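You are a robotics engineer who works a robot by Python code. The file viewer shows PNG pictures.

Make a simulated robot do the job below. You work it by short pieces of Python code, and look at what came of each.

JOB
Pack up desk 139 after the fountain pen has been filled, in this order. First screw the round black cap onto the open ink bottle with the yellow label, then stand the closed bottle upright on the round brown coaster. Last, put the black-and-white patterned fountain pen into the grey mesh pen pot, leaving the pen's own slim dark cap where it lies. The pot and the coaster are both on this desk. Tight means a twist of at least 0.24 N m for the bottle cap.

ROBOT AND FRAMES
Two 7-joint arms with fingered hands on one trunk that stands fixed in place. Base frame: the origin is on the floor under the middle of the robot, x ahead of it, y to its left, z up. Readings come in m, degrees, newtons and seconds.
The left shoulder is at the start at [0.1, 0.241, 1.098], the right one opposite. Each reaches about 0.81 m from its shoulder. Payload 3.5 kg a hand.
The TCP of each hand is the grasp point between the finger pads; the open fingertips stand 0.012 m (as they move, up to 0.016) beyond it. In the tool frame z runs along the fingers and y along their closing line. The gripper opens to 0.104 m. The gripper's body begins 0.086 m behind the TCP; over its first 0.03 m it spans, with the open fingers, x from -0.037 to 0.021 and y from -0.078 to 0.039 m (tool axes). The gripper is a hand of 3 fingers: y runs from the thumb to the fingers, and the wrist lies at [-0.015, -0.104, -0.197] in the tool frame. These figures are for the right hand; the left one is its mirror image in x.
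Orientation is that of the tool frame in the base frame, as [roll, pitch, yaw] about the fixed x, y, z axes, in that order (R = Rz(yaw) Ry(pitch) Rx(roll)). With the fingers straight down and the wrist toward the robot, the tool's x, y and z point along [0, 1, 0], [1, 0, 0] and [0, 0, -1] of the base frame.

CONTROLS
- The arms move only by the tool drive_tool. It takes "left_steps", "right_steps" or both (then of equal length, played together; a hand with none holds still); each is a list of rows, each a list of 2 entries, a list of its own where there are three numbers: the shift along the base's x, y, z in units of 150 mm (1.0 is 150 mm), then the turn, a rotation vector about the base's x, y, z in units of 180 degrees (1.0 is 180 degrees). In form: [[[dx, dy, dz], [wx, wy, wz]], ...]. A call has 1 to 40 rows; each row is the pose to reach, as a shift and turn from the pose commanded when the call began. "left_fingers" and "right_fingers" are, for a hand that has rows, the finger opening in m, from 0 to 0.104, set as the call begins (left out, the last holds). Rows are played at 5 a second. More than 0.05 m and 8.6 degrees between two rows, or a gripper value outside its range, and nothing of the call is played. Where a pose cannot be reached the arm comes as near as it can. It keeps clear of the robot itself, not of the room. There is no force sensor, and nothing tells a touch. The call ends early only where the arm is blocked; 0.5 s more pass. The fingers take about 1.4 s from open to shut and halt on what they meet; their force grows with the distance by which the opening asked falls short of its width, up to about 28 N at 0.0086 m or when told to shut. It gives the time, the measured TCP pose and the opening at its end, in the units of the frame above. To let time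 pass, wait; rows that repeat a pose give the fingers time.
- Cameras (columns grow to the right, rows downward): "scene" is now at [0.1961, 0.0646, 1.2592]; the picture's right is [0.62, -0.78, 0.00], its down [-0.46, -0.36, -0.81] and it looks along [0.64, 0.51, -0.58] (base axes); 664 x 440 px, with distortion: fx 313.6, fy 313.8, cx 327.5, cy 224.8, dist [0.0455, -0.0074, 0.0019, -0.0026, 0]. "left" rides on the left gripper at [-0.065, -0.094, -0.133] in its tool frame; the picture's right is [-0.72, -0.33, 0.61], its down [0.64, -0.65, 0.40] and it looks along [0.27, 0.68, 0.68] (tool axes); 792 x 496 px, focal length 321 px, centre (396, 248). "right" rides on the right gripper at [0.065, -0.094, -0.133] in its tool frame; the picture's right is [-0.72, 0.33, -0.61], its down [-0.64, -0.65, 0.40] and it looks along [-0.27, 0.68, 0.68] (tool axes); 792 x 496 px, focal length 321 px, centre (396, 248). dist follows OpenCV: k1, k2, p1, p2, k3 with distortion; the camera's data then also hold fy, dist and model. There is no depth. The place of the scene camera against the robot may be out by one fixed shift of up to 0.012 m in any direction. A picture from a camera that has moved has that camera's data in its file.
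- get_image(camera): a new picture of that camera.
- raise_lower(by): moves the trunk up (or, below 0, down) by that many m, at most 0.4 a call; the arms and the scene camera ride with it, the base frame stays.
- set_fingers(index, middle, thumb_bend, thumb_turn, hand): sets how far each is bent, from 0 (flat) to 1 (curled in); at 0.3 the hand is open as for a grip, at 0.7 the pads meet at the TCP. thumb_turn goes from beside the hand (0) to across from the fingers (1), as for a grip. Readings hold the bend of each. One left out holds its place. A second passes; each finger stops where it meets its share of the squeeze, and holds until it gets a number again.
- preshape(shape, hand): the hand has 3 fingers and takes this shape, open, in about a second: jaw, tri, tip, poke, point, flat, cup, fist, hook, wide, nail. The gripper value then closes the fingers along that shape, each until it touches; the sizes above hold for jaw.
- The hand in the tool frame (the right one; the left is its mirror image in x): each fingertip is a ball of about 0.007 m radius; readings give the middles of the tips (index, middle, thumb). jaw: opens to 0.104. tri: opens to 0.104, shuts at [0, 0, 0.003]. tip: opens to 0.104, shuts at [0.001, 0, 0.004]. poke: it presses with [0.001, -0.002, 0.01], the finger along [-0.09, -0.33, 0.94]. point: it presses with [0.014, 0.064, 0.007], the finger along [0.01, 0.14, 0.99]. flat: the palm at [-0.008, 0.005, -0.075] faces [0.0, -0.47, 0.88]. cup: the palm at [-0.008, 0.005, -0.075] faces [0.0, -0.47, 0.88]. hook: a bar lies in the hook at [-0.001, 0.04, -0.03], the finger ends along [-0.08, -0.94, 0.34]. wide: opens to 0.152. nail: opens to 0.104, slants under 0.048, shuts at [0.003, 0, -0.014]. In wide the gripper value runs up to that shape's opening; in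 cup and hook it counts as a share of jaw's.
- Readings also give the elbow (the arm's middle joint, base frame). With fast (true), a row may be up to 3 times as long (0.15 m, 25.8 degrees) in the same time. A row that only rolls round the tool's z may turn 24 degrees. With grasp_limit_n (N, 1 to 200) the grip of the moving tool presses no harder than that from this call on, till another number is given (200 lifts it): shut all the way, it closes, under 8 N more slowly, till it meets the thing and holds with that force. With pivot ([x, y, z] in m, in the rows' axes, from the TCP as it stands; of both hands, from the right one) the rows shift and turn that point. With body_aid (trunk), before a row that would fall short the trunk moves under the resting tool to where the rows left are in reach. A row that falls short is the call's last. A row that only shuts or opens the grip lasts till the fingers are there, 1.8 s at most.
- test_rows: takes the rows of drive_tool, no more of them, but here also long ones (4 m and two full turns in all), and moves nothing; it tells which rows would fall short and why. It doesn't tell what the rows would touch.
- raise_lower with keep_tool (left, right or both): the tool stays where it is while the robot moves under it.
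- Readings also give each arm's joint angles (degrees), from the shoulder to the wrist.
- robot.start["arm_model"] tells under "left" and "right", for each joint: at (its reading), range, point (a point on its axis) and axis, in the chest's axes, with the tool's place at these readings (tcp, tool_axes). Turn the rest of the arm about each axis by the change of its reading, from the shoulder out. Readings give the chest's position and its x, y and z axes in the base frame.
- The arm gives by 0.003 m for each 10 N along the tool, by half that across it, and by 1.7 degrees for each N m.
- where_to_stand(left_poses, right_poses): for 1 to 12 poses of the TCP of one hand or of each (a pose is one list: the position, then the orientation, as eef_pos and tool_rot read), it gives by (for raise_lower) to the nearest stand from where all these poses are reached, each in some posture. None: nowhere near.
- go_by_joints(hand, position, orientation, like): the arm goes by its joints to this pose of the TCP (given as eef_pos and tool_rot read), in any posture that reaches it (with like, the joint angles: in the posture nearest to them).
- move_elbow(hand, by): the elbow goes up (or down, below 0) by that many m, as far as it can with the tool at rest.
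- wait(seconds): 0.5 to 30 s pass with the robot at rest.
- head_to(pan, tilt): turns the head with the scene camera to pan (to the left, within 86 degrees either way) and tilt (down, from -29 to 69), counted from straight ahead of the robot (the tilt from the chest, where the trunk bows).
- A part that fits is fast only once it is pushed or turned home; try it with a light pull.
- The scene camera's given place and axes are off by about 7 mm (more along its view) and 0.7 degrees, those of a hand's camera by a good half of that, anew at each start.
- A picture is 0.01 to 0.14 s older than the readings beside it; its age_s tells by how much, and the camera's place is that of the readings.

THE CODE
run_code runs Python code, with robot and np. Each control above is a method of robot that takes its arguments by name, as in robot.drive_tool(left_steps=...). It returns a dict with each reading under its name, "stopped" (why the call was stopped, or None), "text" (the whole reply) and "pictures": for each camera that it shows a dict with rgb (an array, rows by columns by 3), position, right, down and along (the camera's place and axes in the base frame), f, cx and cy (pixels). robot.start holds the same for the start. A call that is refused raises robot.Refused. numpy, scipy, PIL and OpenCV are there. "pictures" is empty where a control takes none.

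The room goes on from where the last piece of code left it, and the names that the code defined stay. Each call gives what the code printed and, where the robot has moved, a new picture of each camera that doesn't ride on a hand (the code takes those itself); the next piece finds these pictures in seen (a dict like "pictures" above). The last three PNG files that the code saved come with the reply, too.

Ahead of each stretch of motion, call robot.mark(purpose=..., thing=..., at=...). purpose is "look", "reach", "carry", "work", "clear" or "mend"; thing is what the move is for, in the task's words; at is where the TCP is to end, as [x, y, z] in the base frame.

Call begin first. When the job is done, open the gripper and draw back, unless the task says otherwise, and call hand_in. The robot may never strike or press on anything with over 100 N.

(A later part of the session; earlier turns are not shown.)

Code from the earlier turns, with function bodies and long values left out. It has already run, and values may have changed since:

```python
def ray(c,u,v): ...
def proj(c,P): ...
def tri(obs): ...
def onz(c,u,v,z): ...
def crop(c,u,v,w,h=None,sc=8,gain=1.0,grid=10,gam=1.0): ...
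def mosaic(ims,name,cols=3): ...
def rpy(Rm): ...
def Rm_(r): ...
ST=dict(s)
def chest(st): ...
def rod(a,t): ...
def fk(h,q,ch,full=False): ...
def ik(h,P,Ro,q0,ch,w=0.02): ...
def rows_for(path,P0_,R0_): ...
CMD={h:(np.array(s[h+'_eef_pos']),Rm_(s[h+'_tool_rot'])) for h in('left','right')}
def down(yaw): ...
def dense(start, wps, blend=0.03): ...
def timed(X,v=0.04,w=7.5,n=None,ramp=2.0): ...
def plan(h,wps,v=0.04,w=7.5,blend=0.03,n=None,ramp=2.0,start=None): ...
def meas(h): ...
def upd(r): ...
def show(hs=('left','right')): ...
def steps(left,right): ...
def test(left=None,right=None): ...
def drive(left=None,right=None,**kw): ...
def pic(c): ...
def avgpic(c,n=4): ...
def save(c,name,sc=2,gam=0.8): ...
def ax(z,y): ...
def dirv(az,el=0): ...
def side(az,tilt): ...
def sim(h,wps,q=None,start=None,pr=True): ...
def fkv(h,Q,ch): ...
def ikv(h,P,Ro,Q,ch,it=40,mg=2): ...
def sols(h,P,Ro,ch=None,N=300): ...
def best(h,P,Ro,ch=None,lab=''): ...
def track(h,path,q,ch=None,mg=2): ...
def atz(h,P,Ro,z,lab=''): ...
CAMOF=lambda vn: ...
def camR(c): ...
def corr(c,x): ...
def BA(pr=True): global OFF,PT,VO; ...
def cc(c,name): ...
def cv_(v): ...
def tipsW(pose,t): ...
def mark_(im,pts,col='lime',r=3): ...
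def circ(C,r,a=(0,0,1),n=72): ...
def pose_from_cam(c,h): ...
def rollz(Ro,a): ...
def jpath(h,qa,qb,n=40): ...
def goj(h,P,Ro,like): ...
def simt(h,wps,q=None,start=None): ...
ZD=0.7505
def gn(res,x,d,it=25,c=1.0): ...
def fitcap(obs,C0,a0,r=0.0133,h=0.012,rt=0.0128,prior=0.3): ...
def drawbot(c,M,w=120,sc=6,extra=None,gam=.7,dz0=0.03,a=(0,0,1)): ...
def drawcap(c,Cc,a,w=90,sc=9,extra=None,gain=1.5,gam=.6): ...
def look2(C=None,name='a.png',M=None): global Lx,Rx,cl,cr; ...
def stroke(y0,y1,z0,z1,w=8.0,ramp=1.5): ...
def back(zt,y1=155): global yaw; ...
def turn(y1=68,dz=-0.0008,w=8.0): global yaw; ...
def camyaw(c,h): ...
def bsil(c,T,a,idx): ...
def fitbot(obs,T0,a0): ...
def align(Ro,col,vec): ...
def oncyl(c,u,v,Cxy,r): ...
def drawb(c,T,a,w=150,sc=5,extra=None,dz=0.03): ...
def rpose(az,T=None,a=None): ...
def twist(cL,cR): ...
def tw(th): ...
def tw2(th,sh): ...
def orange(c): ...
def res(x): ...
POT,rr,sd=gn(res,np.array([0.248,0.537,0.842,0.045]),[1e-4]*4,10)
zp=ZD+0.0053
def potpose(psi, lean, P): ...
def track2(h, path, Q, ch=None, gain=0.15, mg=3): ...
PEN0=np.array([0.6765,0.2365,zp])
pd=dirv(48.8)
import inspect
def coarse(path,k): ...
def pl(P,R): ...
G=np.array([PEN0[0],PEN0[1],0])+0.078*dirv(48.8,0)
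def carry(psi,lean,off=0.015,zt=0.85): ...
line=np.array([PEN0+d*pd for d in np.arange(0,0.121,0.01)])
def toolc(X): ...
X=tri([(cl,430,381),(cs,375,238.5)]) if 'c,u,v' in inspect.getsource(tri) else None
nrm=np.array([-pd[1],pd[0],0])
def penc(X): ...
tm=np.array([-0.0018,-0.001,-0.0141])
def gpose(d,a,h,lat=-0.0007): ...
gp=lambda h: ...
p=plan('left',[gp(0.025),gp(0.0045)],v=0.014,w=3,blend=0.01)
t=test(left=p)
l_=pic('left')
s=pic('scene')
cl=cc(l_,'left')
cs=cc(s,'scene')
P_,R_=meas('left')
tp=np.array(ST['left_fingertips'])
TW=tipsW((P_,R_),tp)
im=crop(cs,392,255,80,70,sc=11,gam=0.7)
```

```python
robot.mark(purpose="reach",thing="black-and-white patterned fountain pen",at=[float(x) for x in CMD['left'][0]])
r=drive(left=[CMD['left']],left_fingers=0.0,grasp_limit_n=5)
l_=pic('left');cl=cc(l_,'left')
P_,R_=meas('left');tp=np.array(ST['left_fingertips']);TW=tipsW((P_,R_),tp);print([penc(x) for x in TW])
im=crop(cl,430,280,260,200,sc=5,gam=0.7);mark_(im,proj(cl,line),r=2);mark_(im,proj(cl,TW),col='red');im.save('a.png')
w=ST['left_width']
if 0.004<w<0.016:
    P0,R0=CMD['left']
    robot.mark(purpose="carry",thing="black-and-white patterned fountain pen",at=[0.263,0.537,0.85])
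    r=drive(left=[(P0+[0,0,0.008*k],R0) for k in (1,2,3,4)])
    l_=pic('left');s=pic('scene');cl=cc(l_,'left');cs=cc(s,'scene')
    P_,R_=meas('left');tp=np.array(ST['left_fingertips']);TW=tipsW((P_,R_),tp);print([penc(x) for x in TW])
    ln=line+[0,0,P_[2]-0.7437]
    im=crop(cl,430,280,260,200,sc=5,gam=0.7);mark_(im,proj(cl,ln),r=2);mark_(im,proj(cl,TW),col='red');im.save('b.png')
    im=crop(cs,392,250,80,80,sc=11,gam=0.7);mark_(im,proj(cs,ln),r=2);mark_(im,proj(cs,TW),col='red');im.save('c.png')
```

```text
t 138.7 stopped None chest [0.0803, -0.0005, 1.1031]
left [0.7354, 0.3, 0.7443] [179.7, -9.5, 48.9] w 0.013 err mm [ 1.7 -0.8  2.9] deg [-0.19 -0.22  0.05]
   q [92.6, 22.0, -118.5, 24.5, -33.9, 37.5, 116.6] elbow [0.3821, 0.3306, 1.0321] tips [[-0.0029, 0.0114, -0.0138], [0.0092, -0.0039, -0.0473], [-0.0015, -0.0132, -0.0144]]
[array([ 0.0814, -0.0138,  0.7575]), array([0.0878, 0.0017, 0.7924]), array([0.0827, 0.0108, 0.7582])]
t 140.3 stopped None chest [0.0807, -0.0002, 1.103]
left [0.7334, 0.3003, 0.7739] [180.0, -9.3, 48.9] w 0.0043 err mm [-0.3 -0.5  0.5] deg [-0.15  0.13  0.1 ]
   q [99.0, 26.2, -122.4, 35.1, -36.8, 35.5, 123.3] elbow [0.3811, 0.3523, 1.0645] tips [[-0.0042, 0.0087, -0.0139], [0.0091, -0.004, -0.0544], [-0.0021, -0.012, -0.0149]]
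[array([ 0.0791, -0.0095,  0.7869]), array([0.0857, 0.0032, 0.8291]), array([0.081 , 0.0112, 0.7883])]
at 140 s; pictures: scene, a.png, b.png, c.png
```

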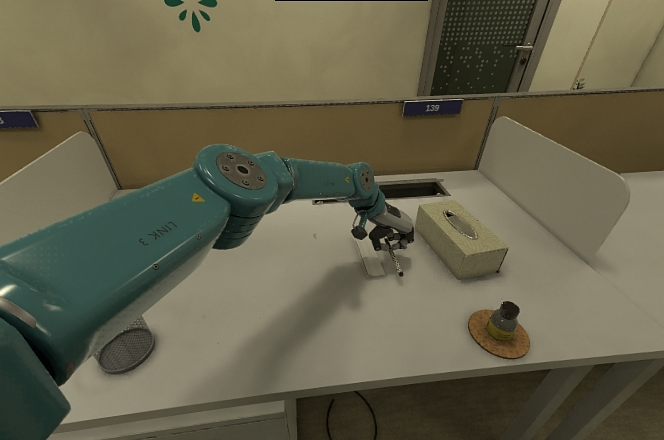

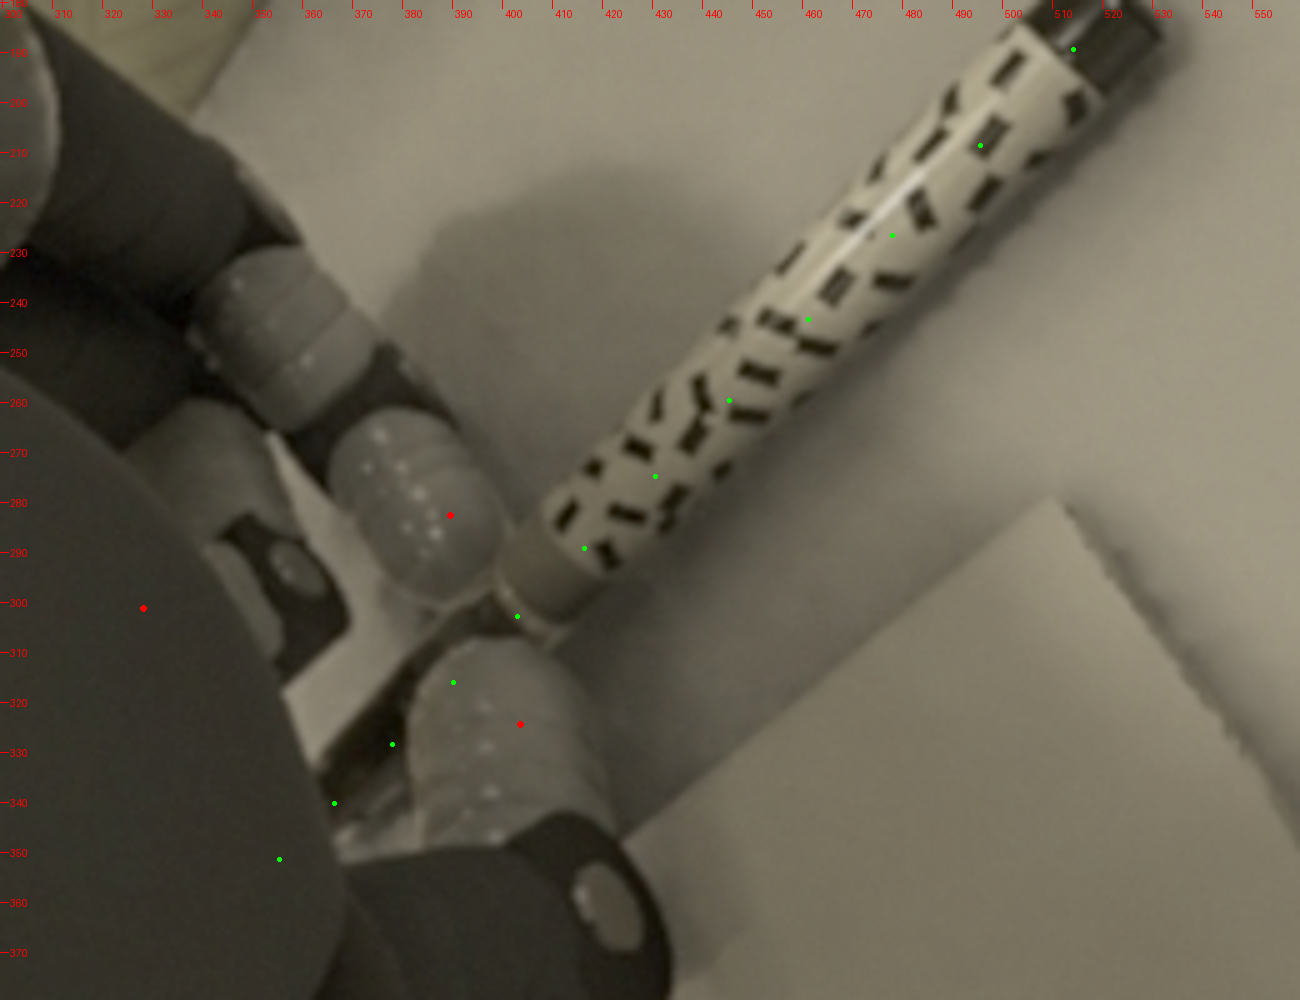

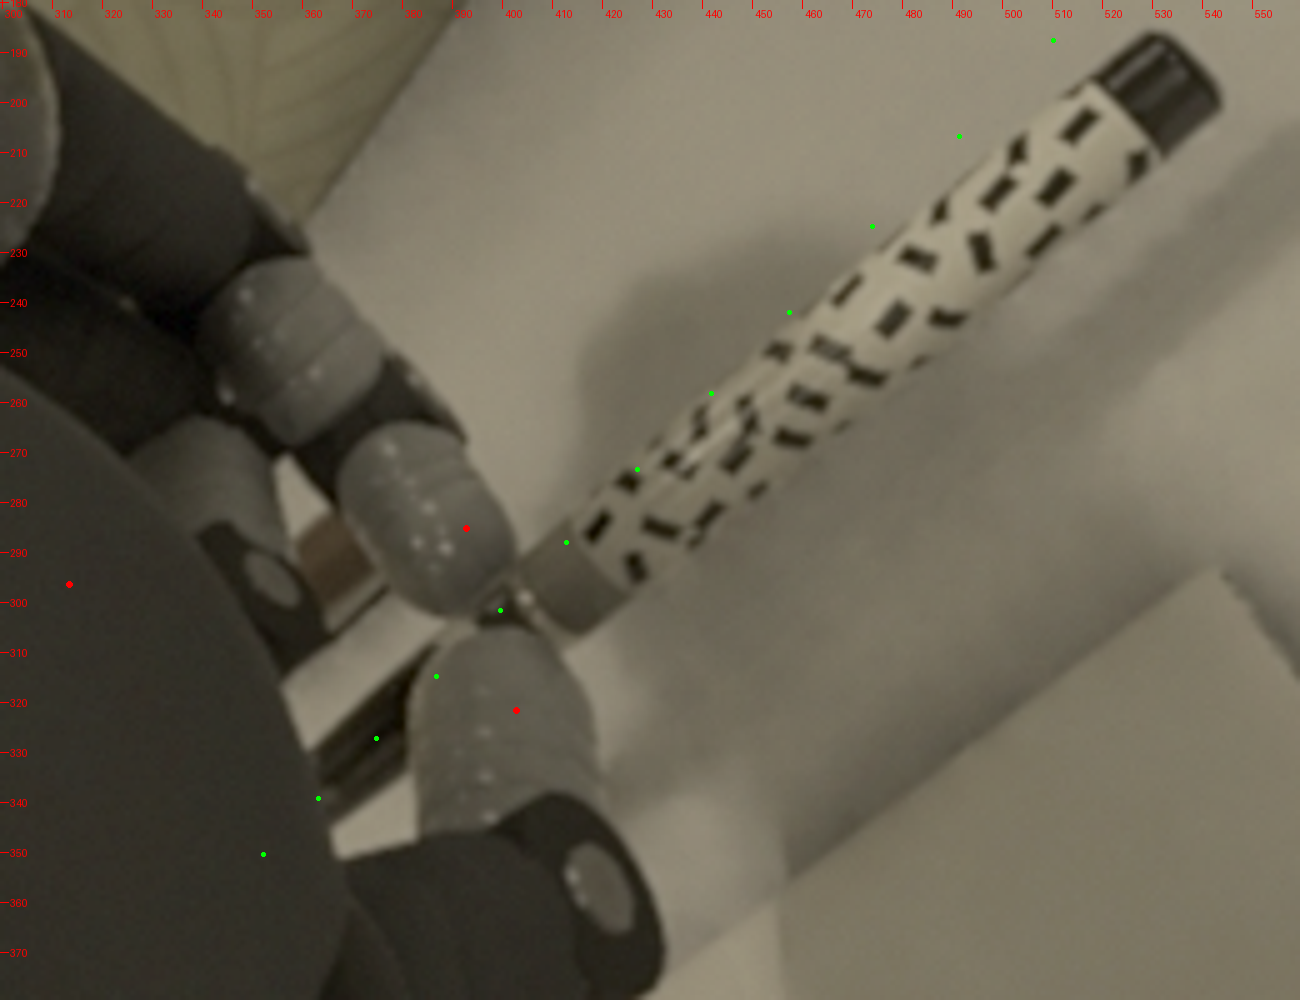

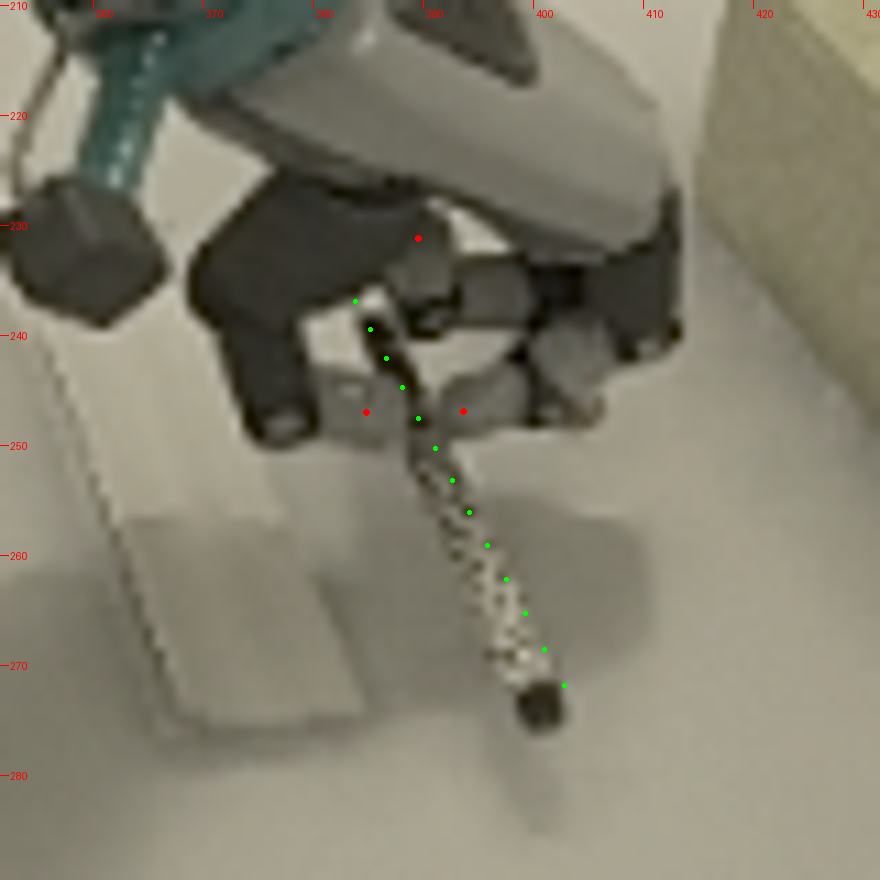

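```python
X,e=tri([(cl,537.5,193),(cs,400.5,274.2)]);print(X,e,toolc(X))
X2,e=tri([(cl,421.5,290.5),(cs,391.2,251.8)]);print(X2,e,toolc(X2))
d_=toolc(X2)-toolc(X);print(np.linalg.norm(d_),d_/np.linalg.norm(d_))
print('towel corner',penc(onz(cl,544,293,0.753)),penc(onz(cs,385,274,0.753)))
LIFT=dict(cl=cl,P=P_,R=R_)
def carry(psi,lean,off=0.015,zt=0.85,hz=0.09,v=0.035,w=6):
    Pp=np.array([POT[0],POT[1],zt])+off*dirv(psi,0)
    A=potpose(psi,lean,Pp+[0,0,hz]);B=potpose(psi,lean,Pp)
    P0,R0=CMD['left']
    up=(P0+[-0.02,0.0,0.05],potpose(48.8,76,P0)[1])
    mid=(np.array([0.55,0.39,0.92]),potpose((psi+48.8)/2,55,[0,0,0])[1])
    return plan('left',[up,mid,A],v=v,w=w),B
for psi in [0,10,15,20,25,30]:
  for lean in [25,30,35]:
    p2,B=carry(psi,lean)
    rows=p2+plan('left',[B],start=p2[-1],v=0.025)
    t=robot.test_rows(**steps(rows,None));print(psi,lean,len(rows),t['text'].split('\n')[0][:200])
```

```text
[0.6785 0.2414 0.7742] [0.0004, 0.0004] [-0.0793 -0.0026 -0.0132]
[0.7235 0.289  0.7803] [0.0007, 0.0007] [-0.0138 -0.     -0.0087]
0.06570585970824824 [0.9969 0.0396 0.0685]
towel corner [0.0327 0.026  0.753 ] [0.0318 0.024  0.753 ]
0 25 25 every row is in reach
0 30 25 every row is in reach
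0 35 25 every row is in reach
10 25 25 every row is in reach
10 30 25 every row is in reach
10 35 25 every row is in reach
15 25 25 every row is in reach
15 30 25 every row is in reach
15 35 25 every row is in reach
20 25 25 every row is in reach
20 30 25 every row is in reach
20 35 25 every row is in reach
25 25 25 every row is in reach
25 30 25 every row is in reach
25 35 25 every row is in reach
30 25 25 every row is in reach
30 30 25 every row is in reach
30 35 25 every row is in reach
at 140 s; pictures: scene
```

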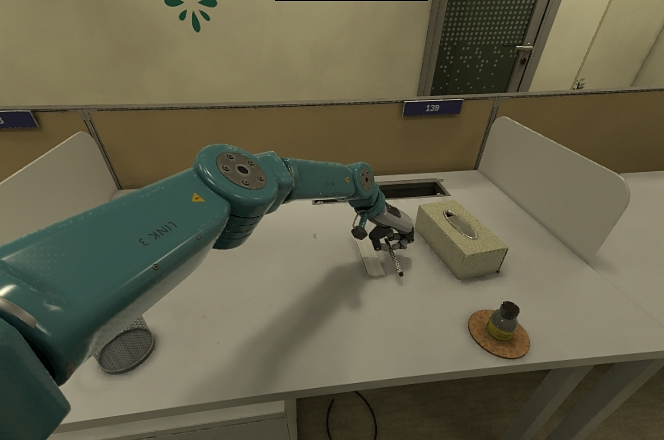

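```python
pin=np.array([-0.003,0,-0.009])
def ppose(psi,lean,off,z):
    R=potpose(psi,lean,[0,0,0])[1];M=np.array([POT[0],POT[1],z])+off*dirv(psi,0)
    return (M-R@pin,R)
psi,lean=20,22
A=ppose(psi,lean,0.012,0.955);B=ppose(psi,lean,0.012,0.862)
P0,R0=CMD['left']
up=(P0+[-0.02,0.0,0.05],potpose(48.8,76,P0)[1])
mid=(np.array([0.52,0.40,0.925]),potpose(33,50,[0,0,0])[1])
s1=plan('left',[up,mid],v=0.035,w=6)
s2=plan('left',[A],start=mid,v=0.035,w=6);s3=plan('left',[B],start=A,v=0.025)
print(len(s1),len(s2),len(s3));t=test(left=s1+s2+s3);assert 'every row is in reach' in t['text']
robot.mark(purpose="carry",thing="black-and-white patterned fountain pen into the grey mesh pen pot",at=[float(x) for x in B[0]])
r=drive(left=s1)
l_=pic('left');s=pic('scene');cl=cc(l_,'left');cs=cc(s,'scene');save(l_,'l.png',sc=2)
```

```text
11 11 6
every row is in reach
left fingertips at the last pose, as now bent (base frame): [[0.258, 0.528, 0.863], [0.223, 0.528, 0.89], [0.251, 0.547, 0.865]]
t 143.0 stopped None chest [0.0807, -0.0006, 1.1027]
left [0.519, 0.4002, 0.9259] [-179.7, -40.0, 32.8] w 0.004 err mm [-1.   0.2  0.9] deg [ 0.19  0.12 -0.01]
   q [141.8, 93.9, -129.8, 124.0, -110.2, 40.7, 147.9] elbow [0.1142, 0.5432, 1.0838] tips [[-0.0034, 0.0078, -0.0139], [0.0093, -0.0034, -0.0545], [-0.0021, -0.012, -0.0149]]
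at 143 s; pictures: scene, l.png
```

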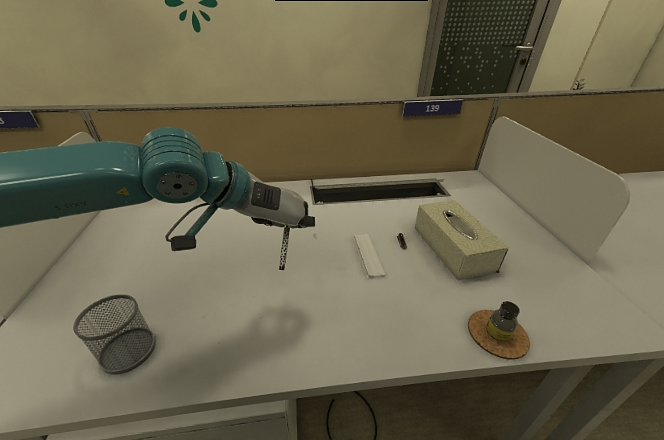

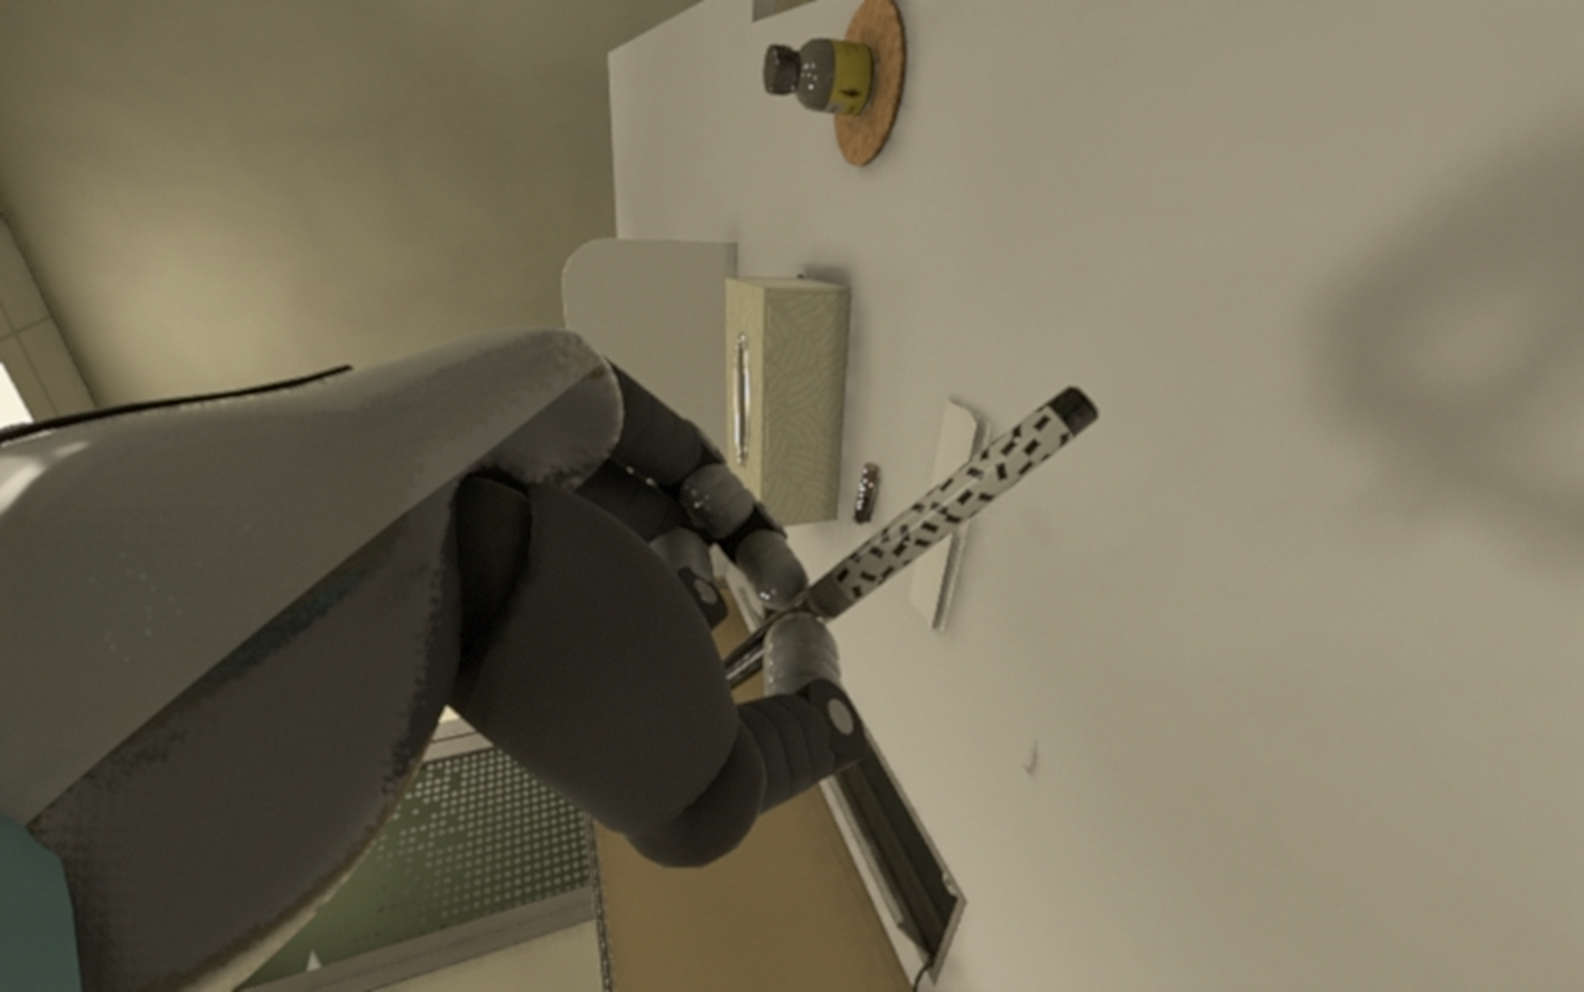

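```python
t=test(left=s2+s3);assert 'every row is in reach' in t['text']
r=drive(left=s2)
l_=pic('left');s=pic('scene');cl=cc(l_,'left');cs=cc(s,'scene')
P_,R_=meas('left')
rim=np.array([[POT[0]+POT[3]*np.cos(a),POT[1]+POT[3]*np.sin(a),POT[2]] for a in np.radians(np.arange(0,360,15))])
bk=P_+R_@np.array([-0.0793,-0.0026,-0.0132]);print('back end',bk.round(4),(bk[:2]-POT[:2]).round(4))
im=crop(cl,396,248,792,496,sc=2,gam=0.8,grid=50);mark_(im,proj(cl,rim),r=2);mark_(im,proj(cl,bk),col='red');im.save('a.png')
im=crop(cs,110,300,200,200,sc=5,gam=0.8);mark_(im,proj(cs,rim),r=2);mark_(im,proj(cs,bk),col='red');im.save('c.png')
```

```text
every row is in reach
left fingertips at the last pose, as now bent (base frame): [[0.258, 0.528, 0.863], [0.223, 0.527, 0.89], [0.251, 0.547, 0.865]]
t 146.0 stopped None chest [0.0807, -0.0007, 1.1029]
left [0.269, 0.5383, 0.9536] [-179.5, -68.1, 19.7] w 0.004 err mm [ 0.6 -2.2 -0.8] deg [ 0.21 -0.03  0.16]
   q [79.3, 146.9, -103.3, 119.5, 11.3, 47.6, -14.6] elbow [-0.1182, 0.4275, 1.1888] tips [[-0.0046, 0.0063, -0.0143], [0.0086, -0.0026, -0.0551], [-0.0021, -0.012, -0.0149]]
back end [0.2288 0.5265 0.885 ] [-0.0195 -0.0067]
at 146 s; pictures: scene, a.png, c.png
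```

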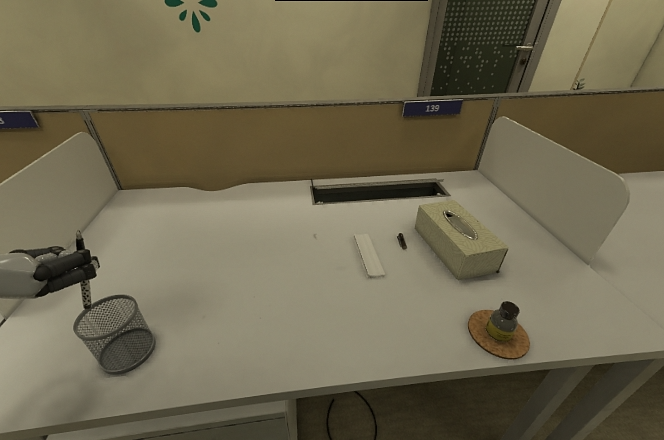

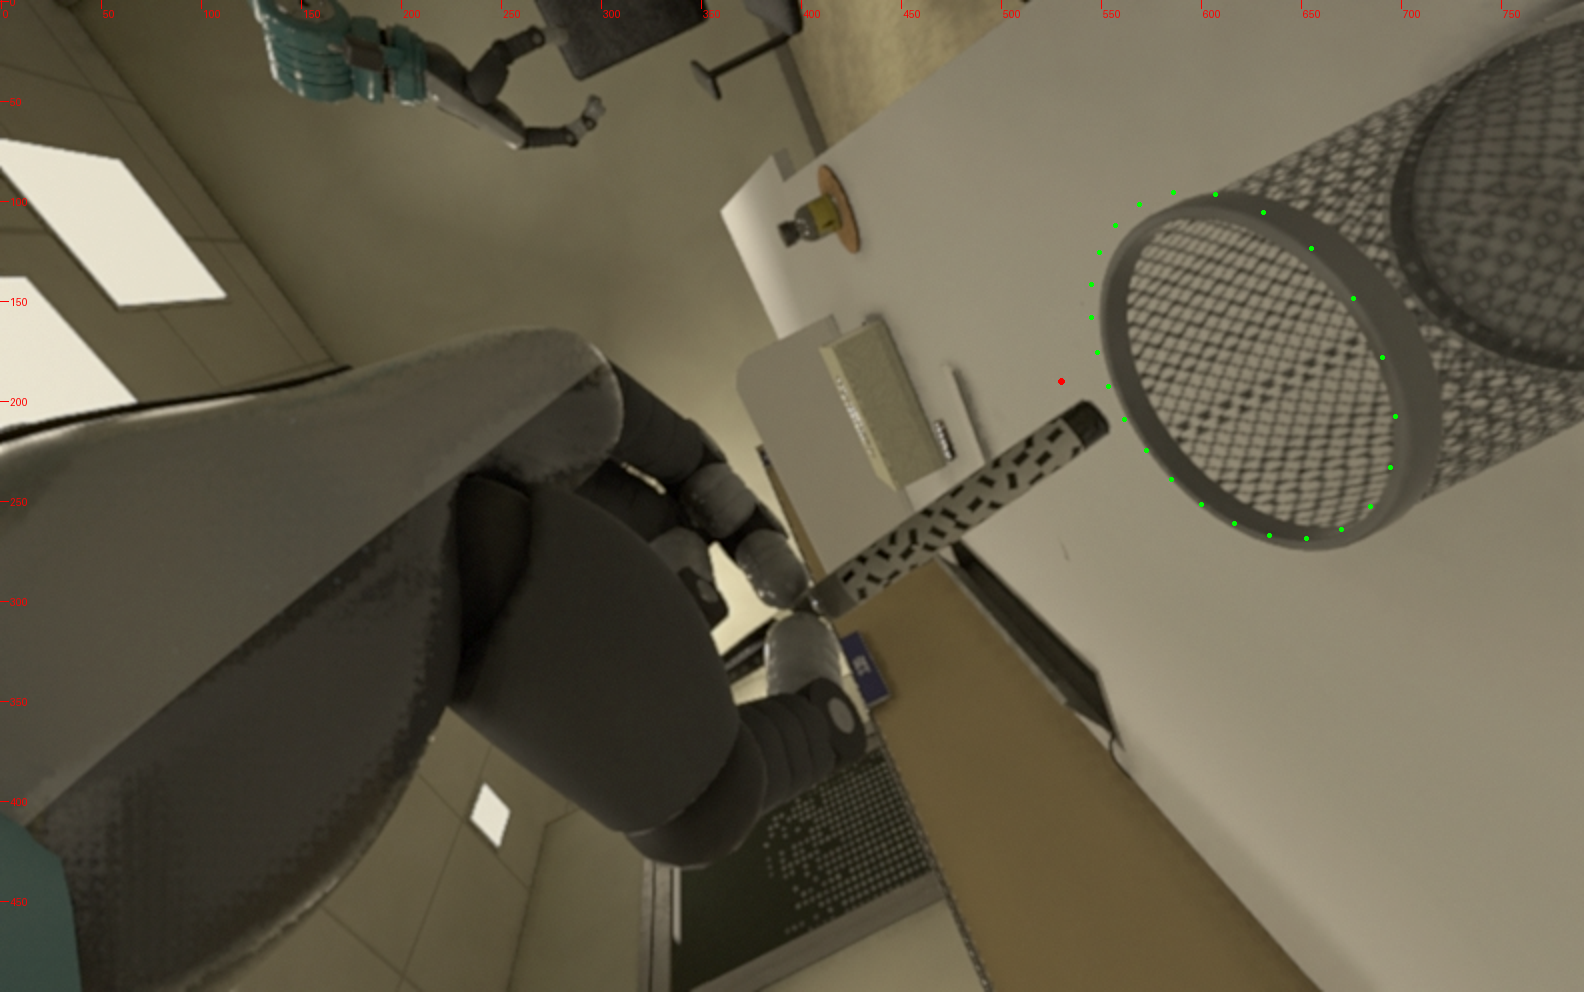

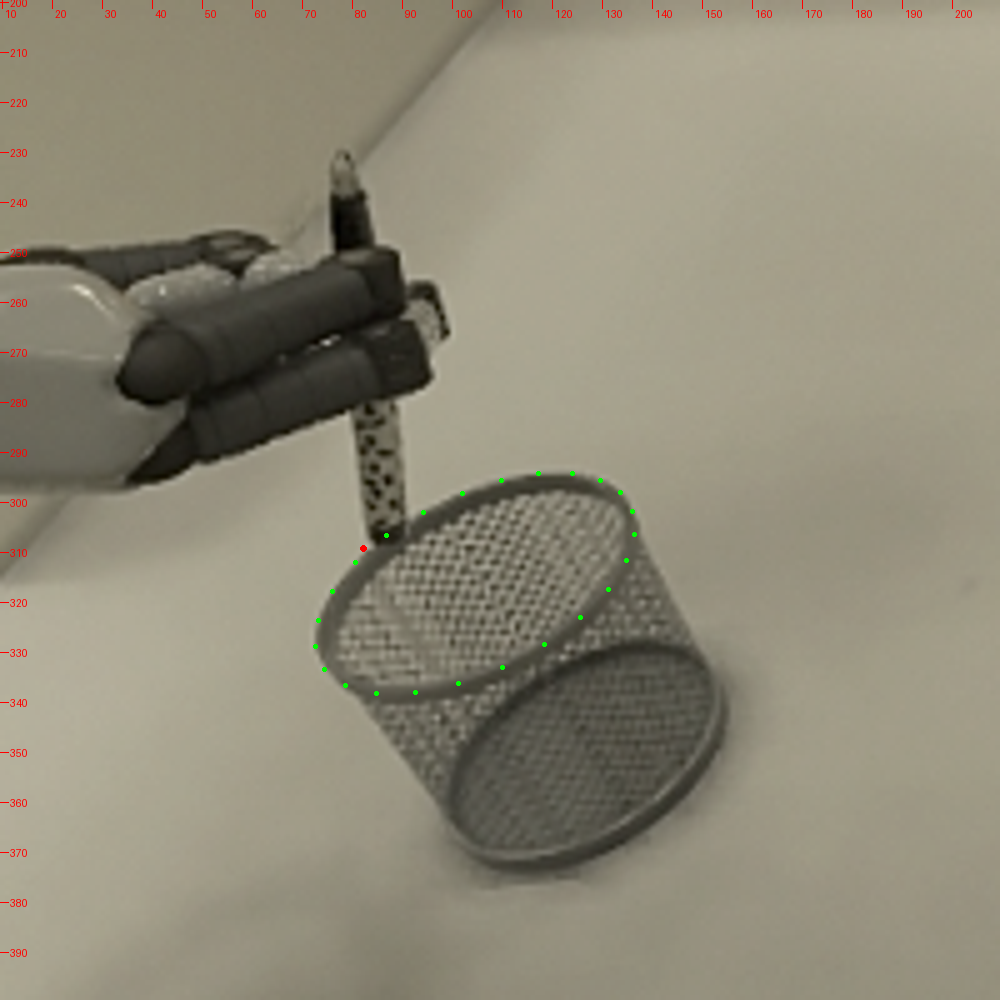

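```python
X,e=tri([(cl,543.5,210.5),(cs,87,306.5)]);print(X,e,toolc(X),(X[:2]-POT[:2]).round(4))
# rim from the hand picture
pts=[(549,150),(553,125),(570,107),(595,103),(625,112),(660,140),(688,178),(703,220),(698,252),(675,270),(650,273),(615,260),(585,236),(560,198)]
for z in (0.846,0.848,0.850):
    W=np.array([onz(cl,u,v,z) for u,v in pts]);Aa=np.c_[2*W[:,:2],np.ones(len(W))];so=np.linalg.lstsq(Aa,(W[:,:2]**2).sum(1),rcond=None)[0];rr=np.sqrt(so[2]+so[0]**2+so[1]**2)
    print(z,so[:2].round(4),rr.round(4),(np.linalg.norm(W[:,:2]-so[:2],axis=1)-rr).std().round(4))
# nib tip from scene + pen line
pinW=P_+R_@np.array([-0.003,-0.003,-0.008]);dd=(pinW-X)/np.linalg.norm(pinW-X);print('dir',dd.round(3),np.degrees(np.arccos(dd[2])),proj(cs,X+dd*0.118))
for ln_ in (22,18,14):
    B=ppose(psi,ln_,0.012,0.862);s3=plan('left',[B],v=0.025)
    t=robot.test_rows(**steps(s3,None));print(ln_,t['text'][:300])
```

```text
[0.2358 0.5334 0.8809] [0.0013, 0.0013] [-0.0797 -0.0066 -0.0034] [-0.0124  0.0002]
0.846 [0.2509 0.5351] 0.0405 0.0013
0.848 [0.248  0.5359] 0.0397 0.0013
0.85 [0.2451 0.5367] 0.0388 0.0013
dir [0.314 0.062 0.948] 18.643405521689107 [[ 79.2217 229.6478]]
22 every row is in reach
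left fingertips at the last pose, as now bent (base frame): [[0.257, 0.529, 0.863], [0.223, 0.527, 0.889], [0.251, 0.547, 0.865]]
18 every row is in reach
left fingertips at the last pose, as now bent (base frame): [[0.257, 0.529, 0.863], [0.222, 0.527, 0.886], [0.25, 0.547, 0.865]]
14 every row is in reach
left fingertips at the last pose, as now bent (base frame): [[0.257, 0.529, 0.862], [0.22, 0.526, 0.884], [0.25, 0.547, 0.864]]
at 146 s; pictures: scene
```

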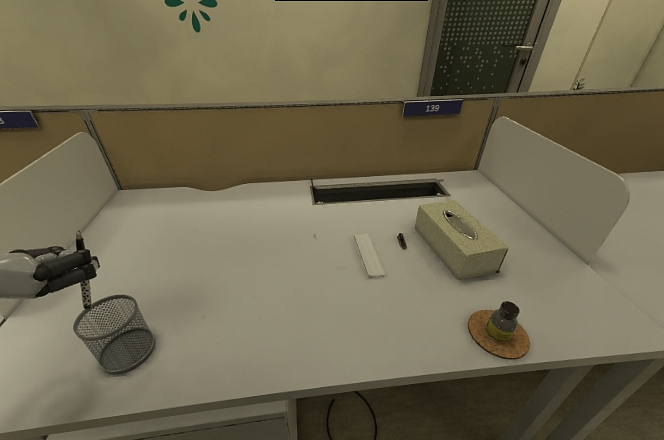

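```python
B=ppose(psi,22,0.009,0.862);s3=plan('left',[B],v=0.025)
t=test(left=s3);assert 'every row is in reach' in t['text']
r=drive(left=s3)
l_=pic('left');s=pic('scene');cl=cc(l_,'left');cs=cc(s,'scene')
P_,R_=meas('left')
im=crop(cl,396,248,792,496,sc=2,gam=0.8,grid=50);mark_(im,proj(cl,rim),r=2);im.save('a.png')
im=crop(cs,100,320,160,140,sc=6,gam=0.8);mark_(im,proj(cs,rim),r=2);im.save('c.png')
```

```text
every row is in reach
left fingertips at the last pose, as now bent (base frame): [[0.254, 0.528, 0.863], [0.22, 0.526, 0.889], [0.248, 0.546, 0.865]]
t 148.3 stopped None chest [0.0805, -0.0007, 1.103]
left [0.2659, 0.5376, 0.8611] [-179.7, -68.0, 20.0] w 0.0039 err mm [ 0.3 -1.9 -0.3] deg [0.11 0.04 0.28]
   q [90.7, 139.7, -121.3, 112.9, 8.8, 45.3, -25.6] elbow [-0.1122, 0.4543, 1.1311] tips [[-0.0046, 0.0063, -0.0143], [0.0081, -0.0024, -0.0541], [-0.0021, -0.012, -0.0149]]
at 148 s; pictures: scene, a.png, c.png
```

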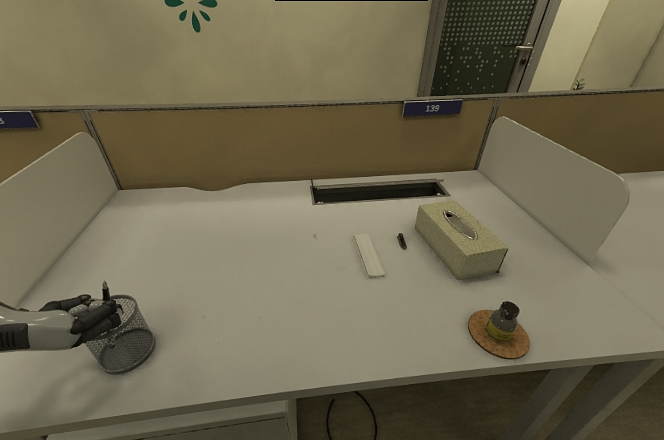

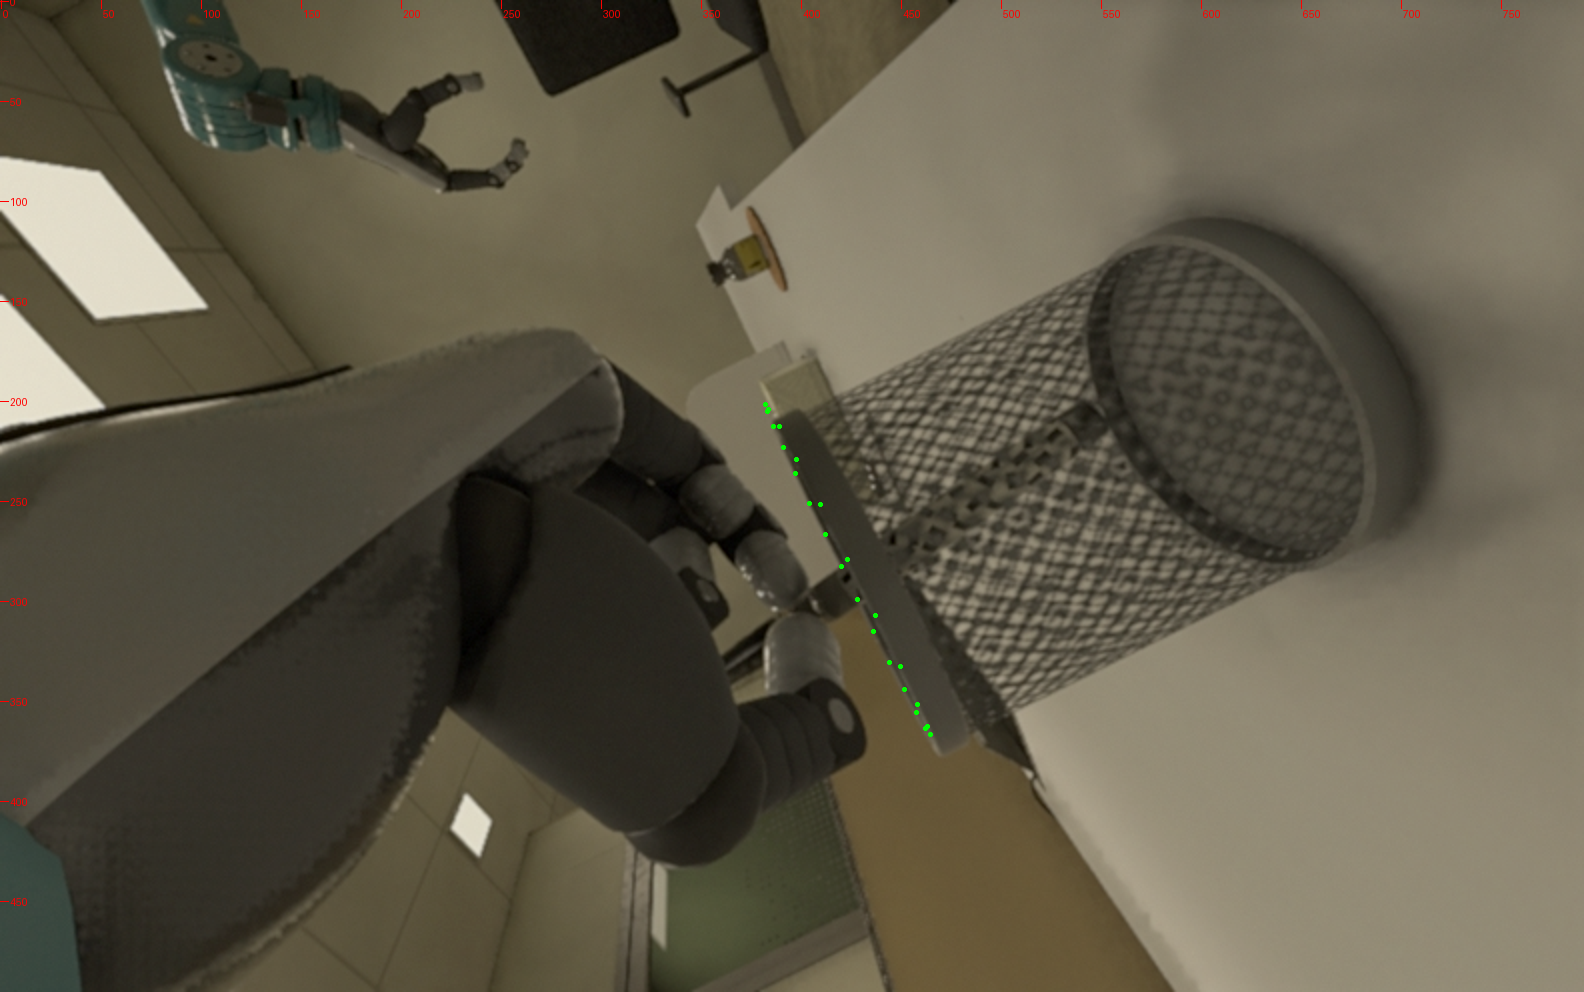

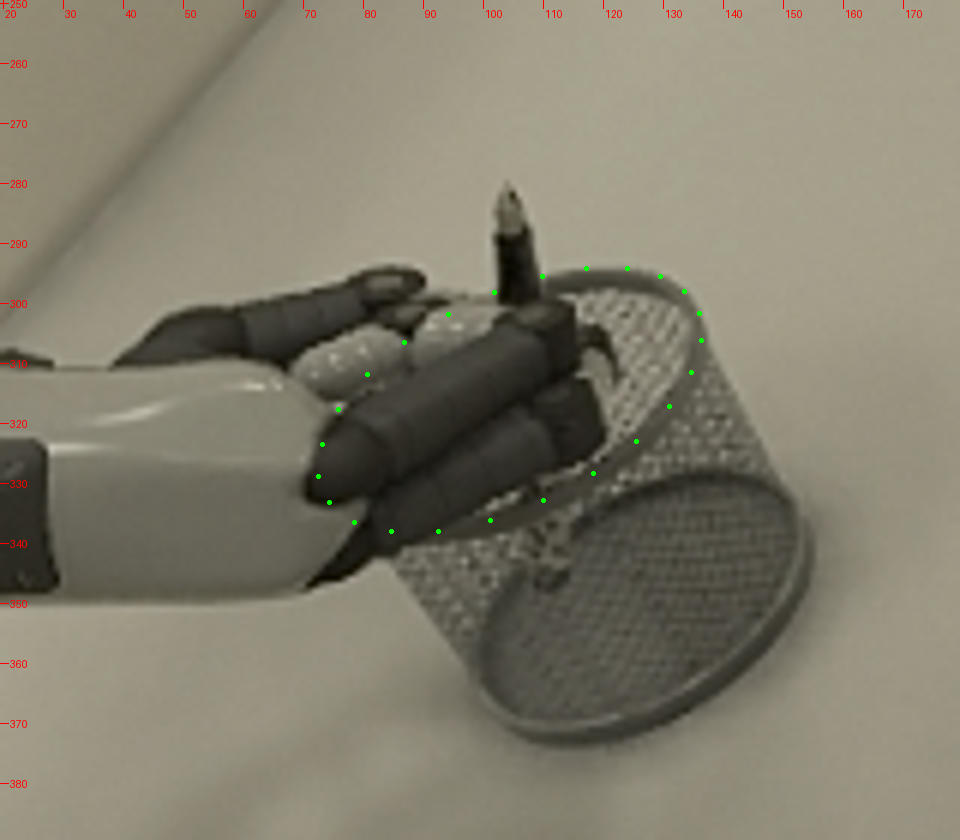

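```python
P0,R0=CMD['left']
END=(np.array([0.33,0.46,0.98]),potpose(25,35,P0)[1])
out=plan('left',[(P0+[0,0,0.07],R0),END],v=0.035,w=6)
t=test(left=out)
robot.mark(purpose="clear",thing="fountain pen in the grey mesh pen pot",at=[float(x) for x in END[0]])
r=drive(left=[CMD['left']],left_fingers=0.03)
l_=pic('left');s=pic('scene');cl=cc(l_,'left');cs=cc(s,'scene')
im=crop(cl,520,260,440,340,sc=3,gam=0.8,grid=50);im.save('a.png')
im=crop(cs,100,320,160,140,sc=6,gam=0.8);mark_(im,proj(cs,rim),r=2);im.save('c.png')
```

```text
left hand would fall short: row 6 (row 6: joint 2 at its end (1 is at the shoulder); short by 0.008 m and 1.0 degrees; another posture of the arm reaches the last pose; with body_aid the robot looks for a place from which the rows are in reach)
left fingertips at the last pose, as now bent (base frame): [[0.321, 0.448, 0.985], [0.293, 0.446, 1.018], [0.313, 0.465, 0.987]]
t 149.7 stopped None chest [0.0806, -0.0006, 1.103]
left [0.2658, 0.5377, 0.8611] [-179.7, -68.0, 20.0] w 0.0301 err mm [ 0.2 -1.8 -0.3] deg [0.11 0.04 0.28]
   q [90.7, 139.7, -121.3, 112.9, 8.8, 45.3, -25.6] elbow [-0.1122, 0.4543, 1.1311] tips [[-0.0021, 0.0224, -0.0142], [0.0076, -0.0041, -0.048], [-0.0012, -0.0228, -0.0152]]
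at 150 s; pictures: scene, a.png, c.png
```

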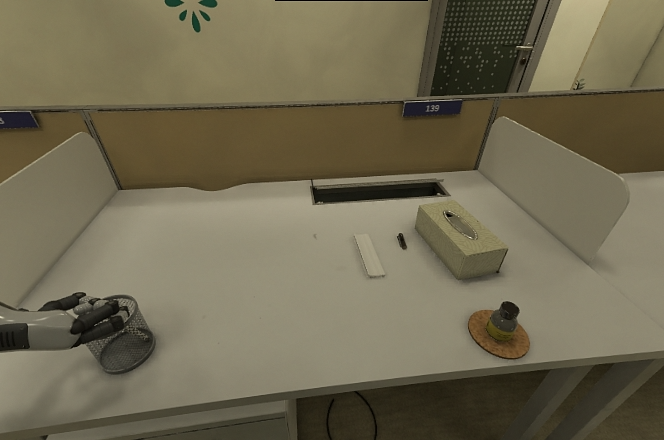

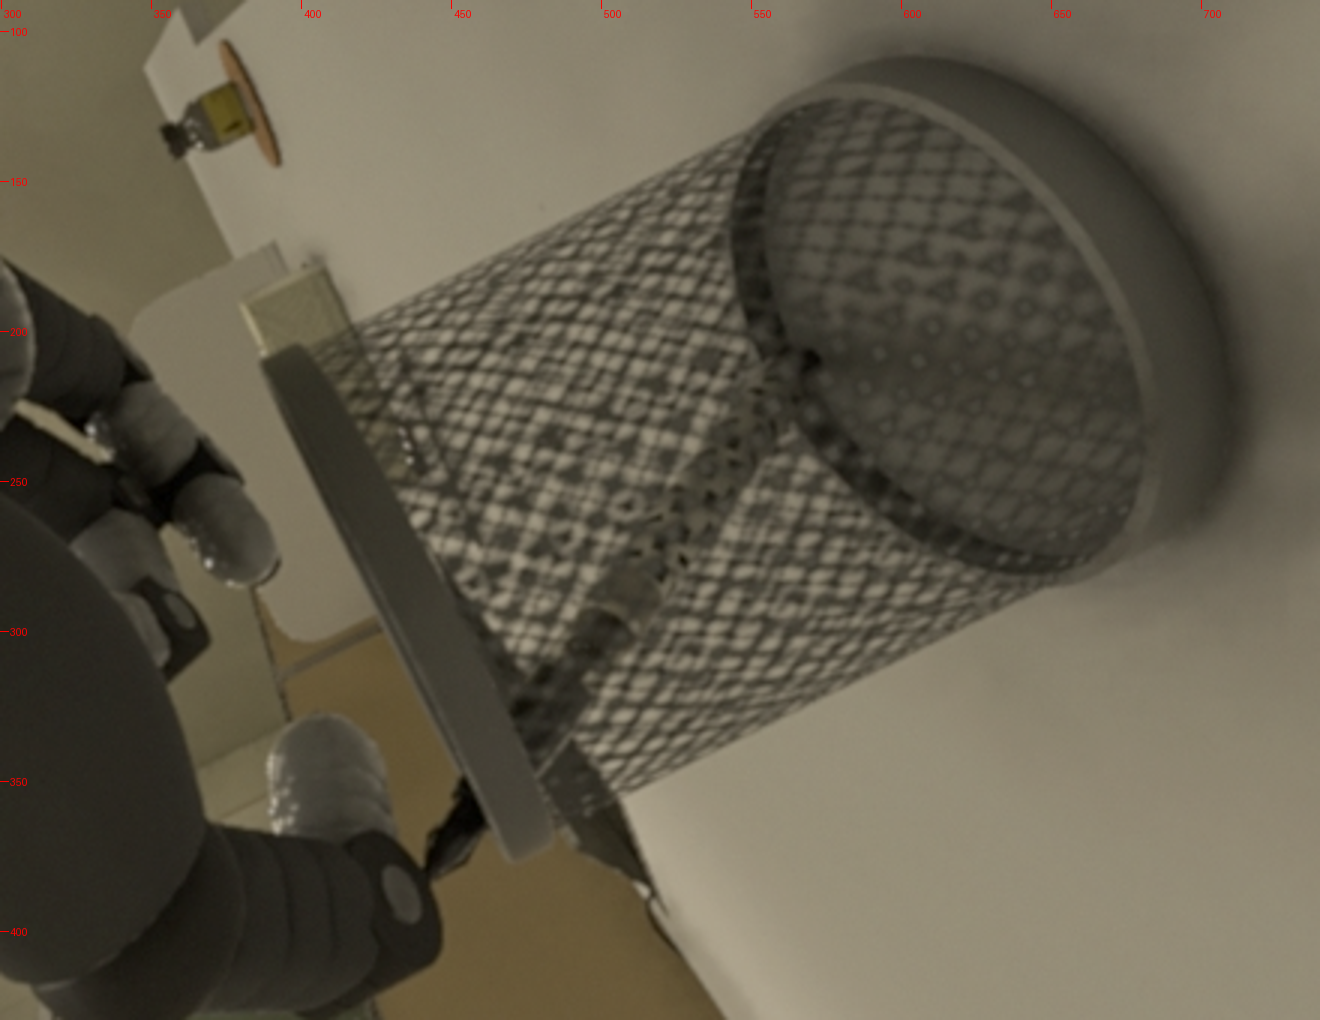

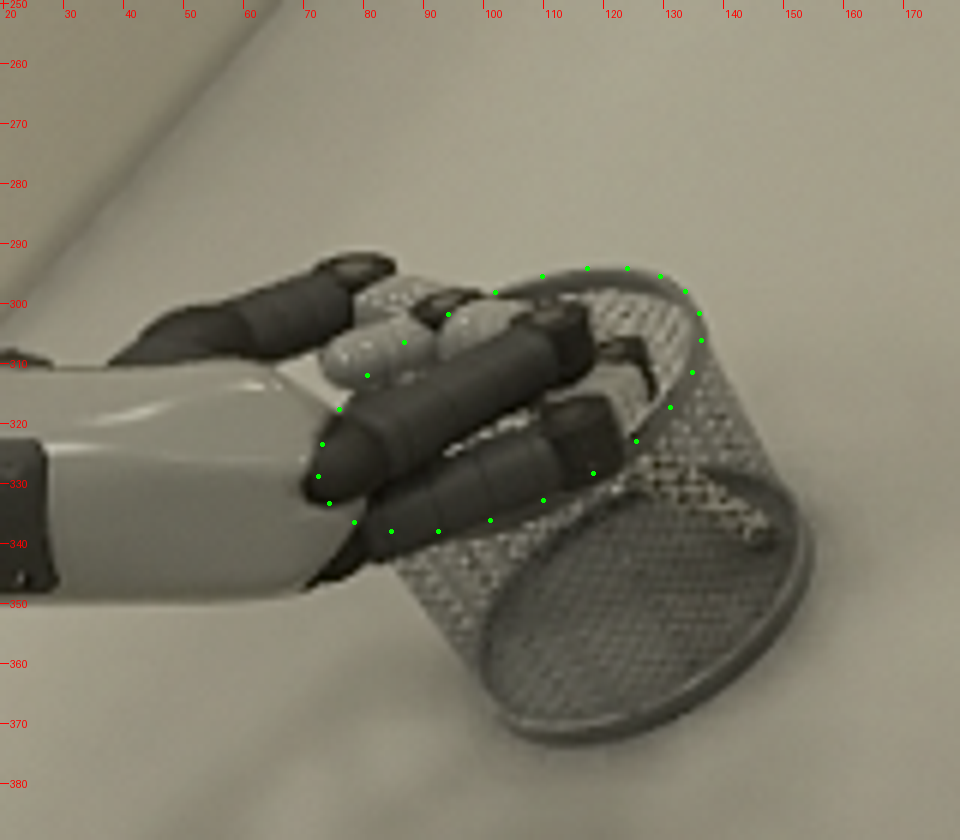

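```python
P0,R0=CMD['left']
opts={}
for k,(P,ps,le) in enumerate([([0.27,0.54,0.98],20,22),([0.30,0.52,0.99],20,15),([0.31,0.52,0.98],20,22),([0.33,0.50,0.98],20,15),([0.34,0.53,0.98],25,18),([0.29,0.54,1.0],20,12)]):
    E_=(np.array(P),potpose(ps,le,P0)[1]);o_=plan('left',[(P0+[0,0,0.06],R0),E_],v=0.035,w=6)
    t=robot.test_rows(**steps(o_,None));tr=track('left',o_,ST['left_joint angles'])
    print(k,len(o_),t['text'].split('\n')[0][:150],tr[-1][0].round(0),round(max(x[1] for x in tr),4));opts[k]=o_
```

```text
0 6 every row is in reach [ 74. 145. -99. 120.  16.  50. -15.] 0.0267
1 6 every row is in reach [ 81. 145. -99. 126.  17.  43. -19.] 0.0194
2 6 every row is in reach [ 76. 145. -95. 125.  14.  40. -11.] 0.0002
3 7 every row is in reach [  85.  144. -100.  130.   15.   34.  -18.] 0.0
4 7 every row is in reach [ 83. 141. -96. 127.  17.  29. -14.] 0.0
5 7 every row is in reach [  82.  145. -100.  121.   18.   48.  -21.] 0.021
at 150 s; pictures: scene
```

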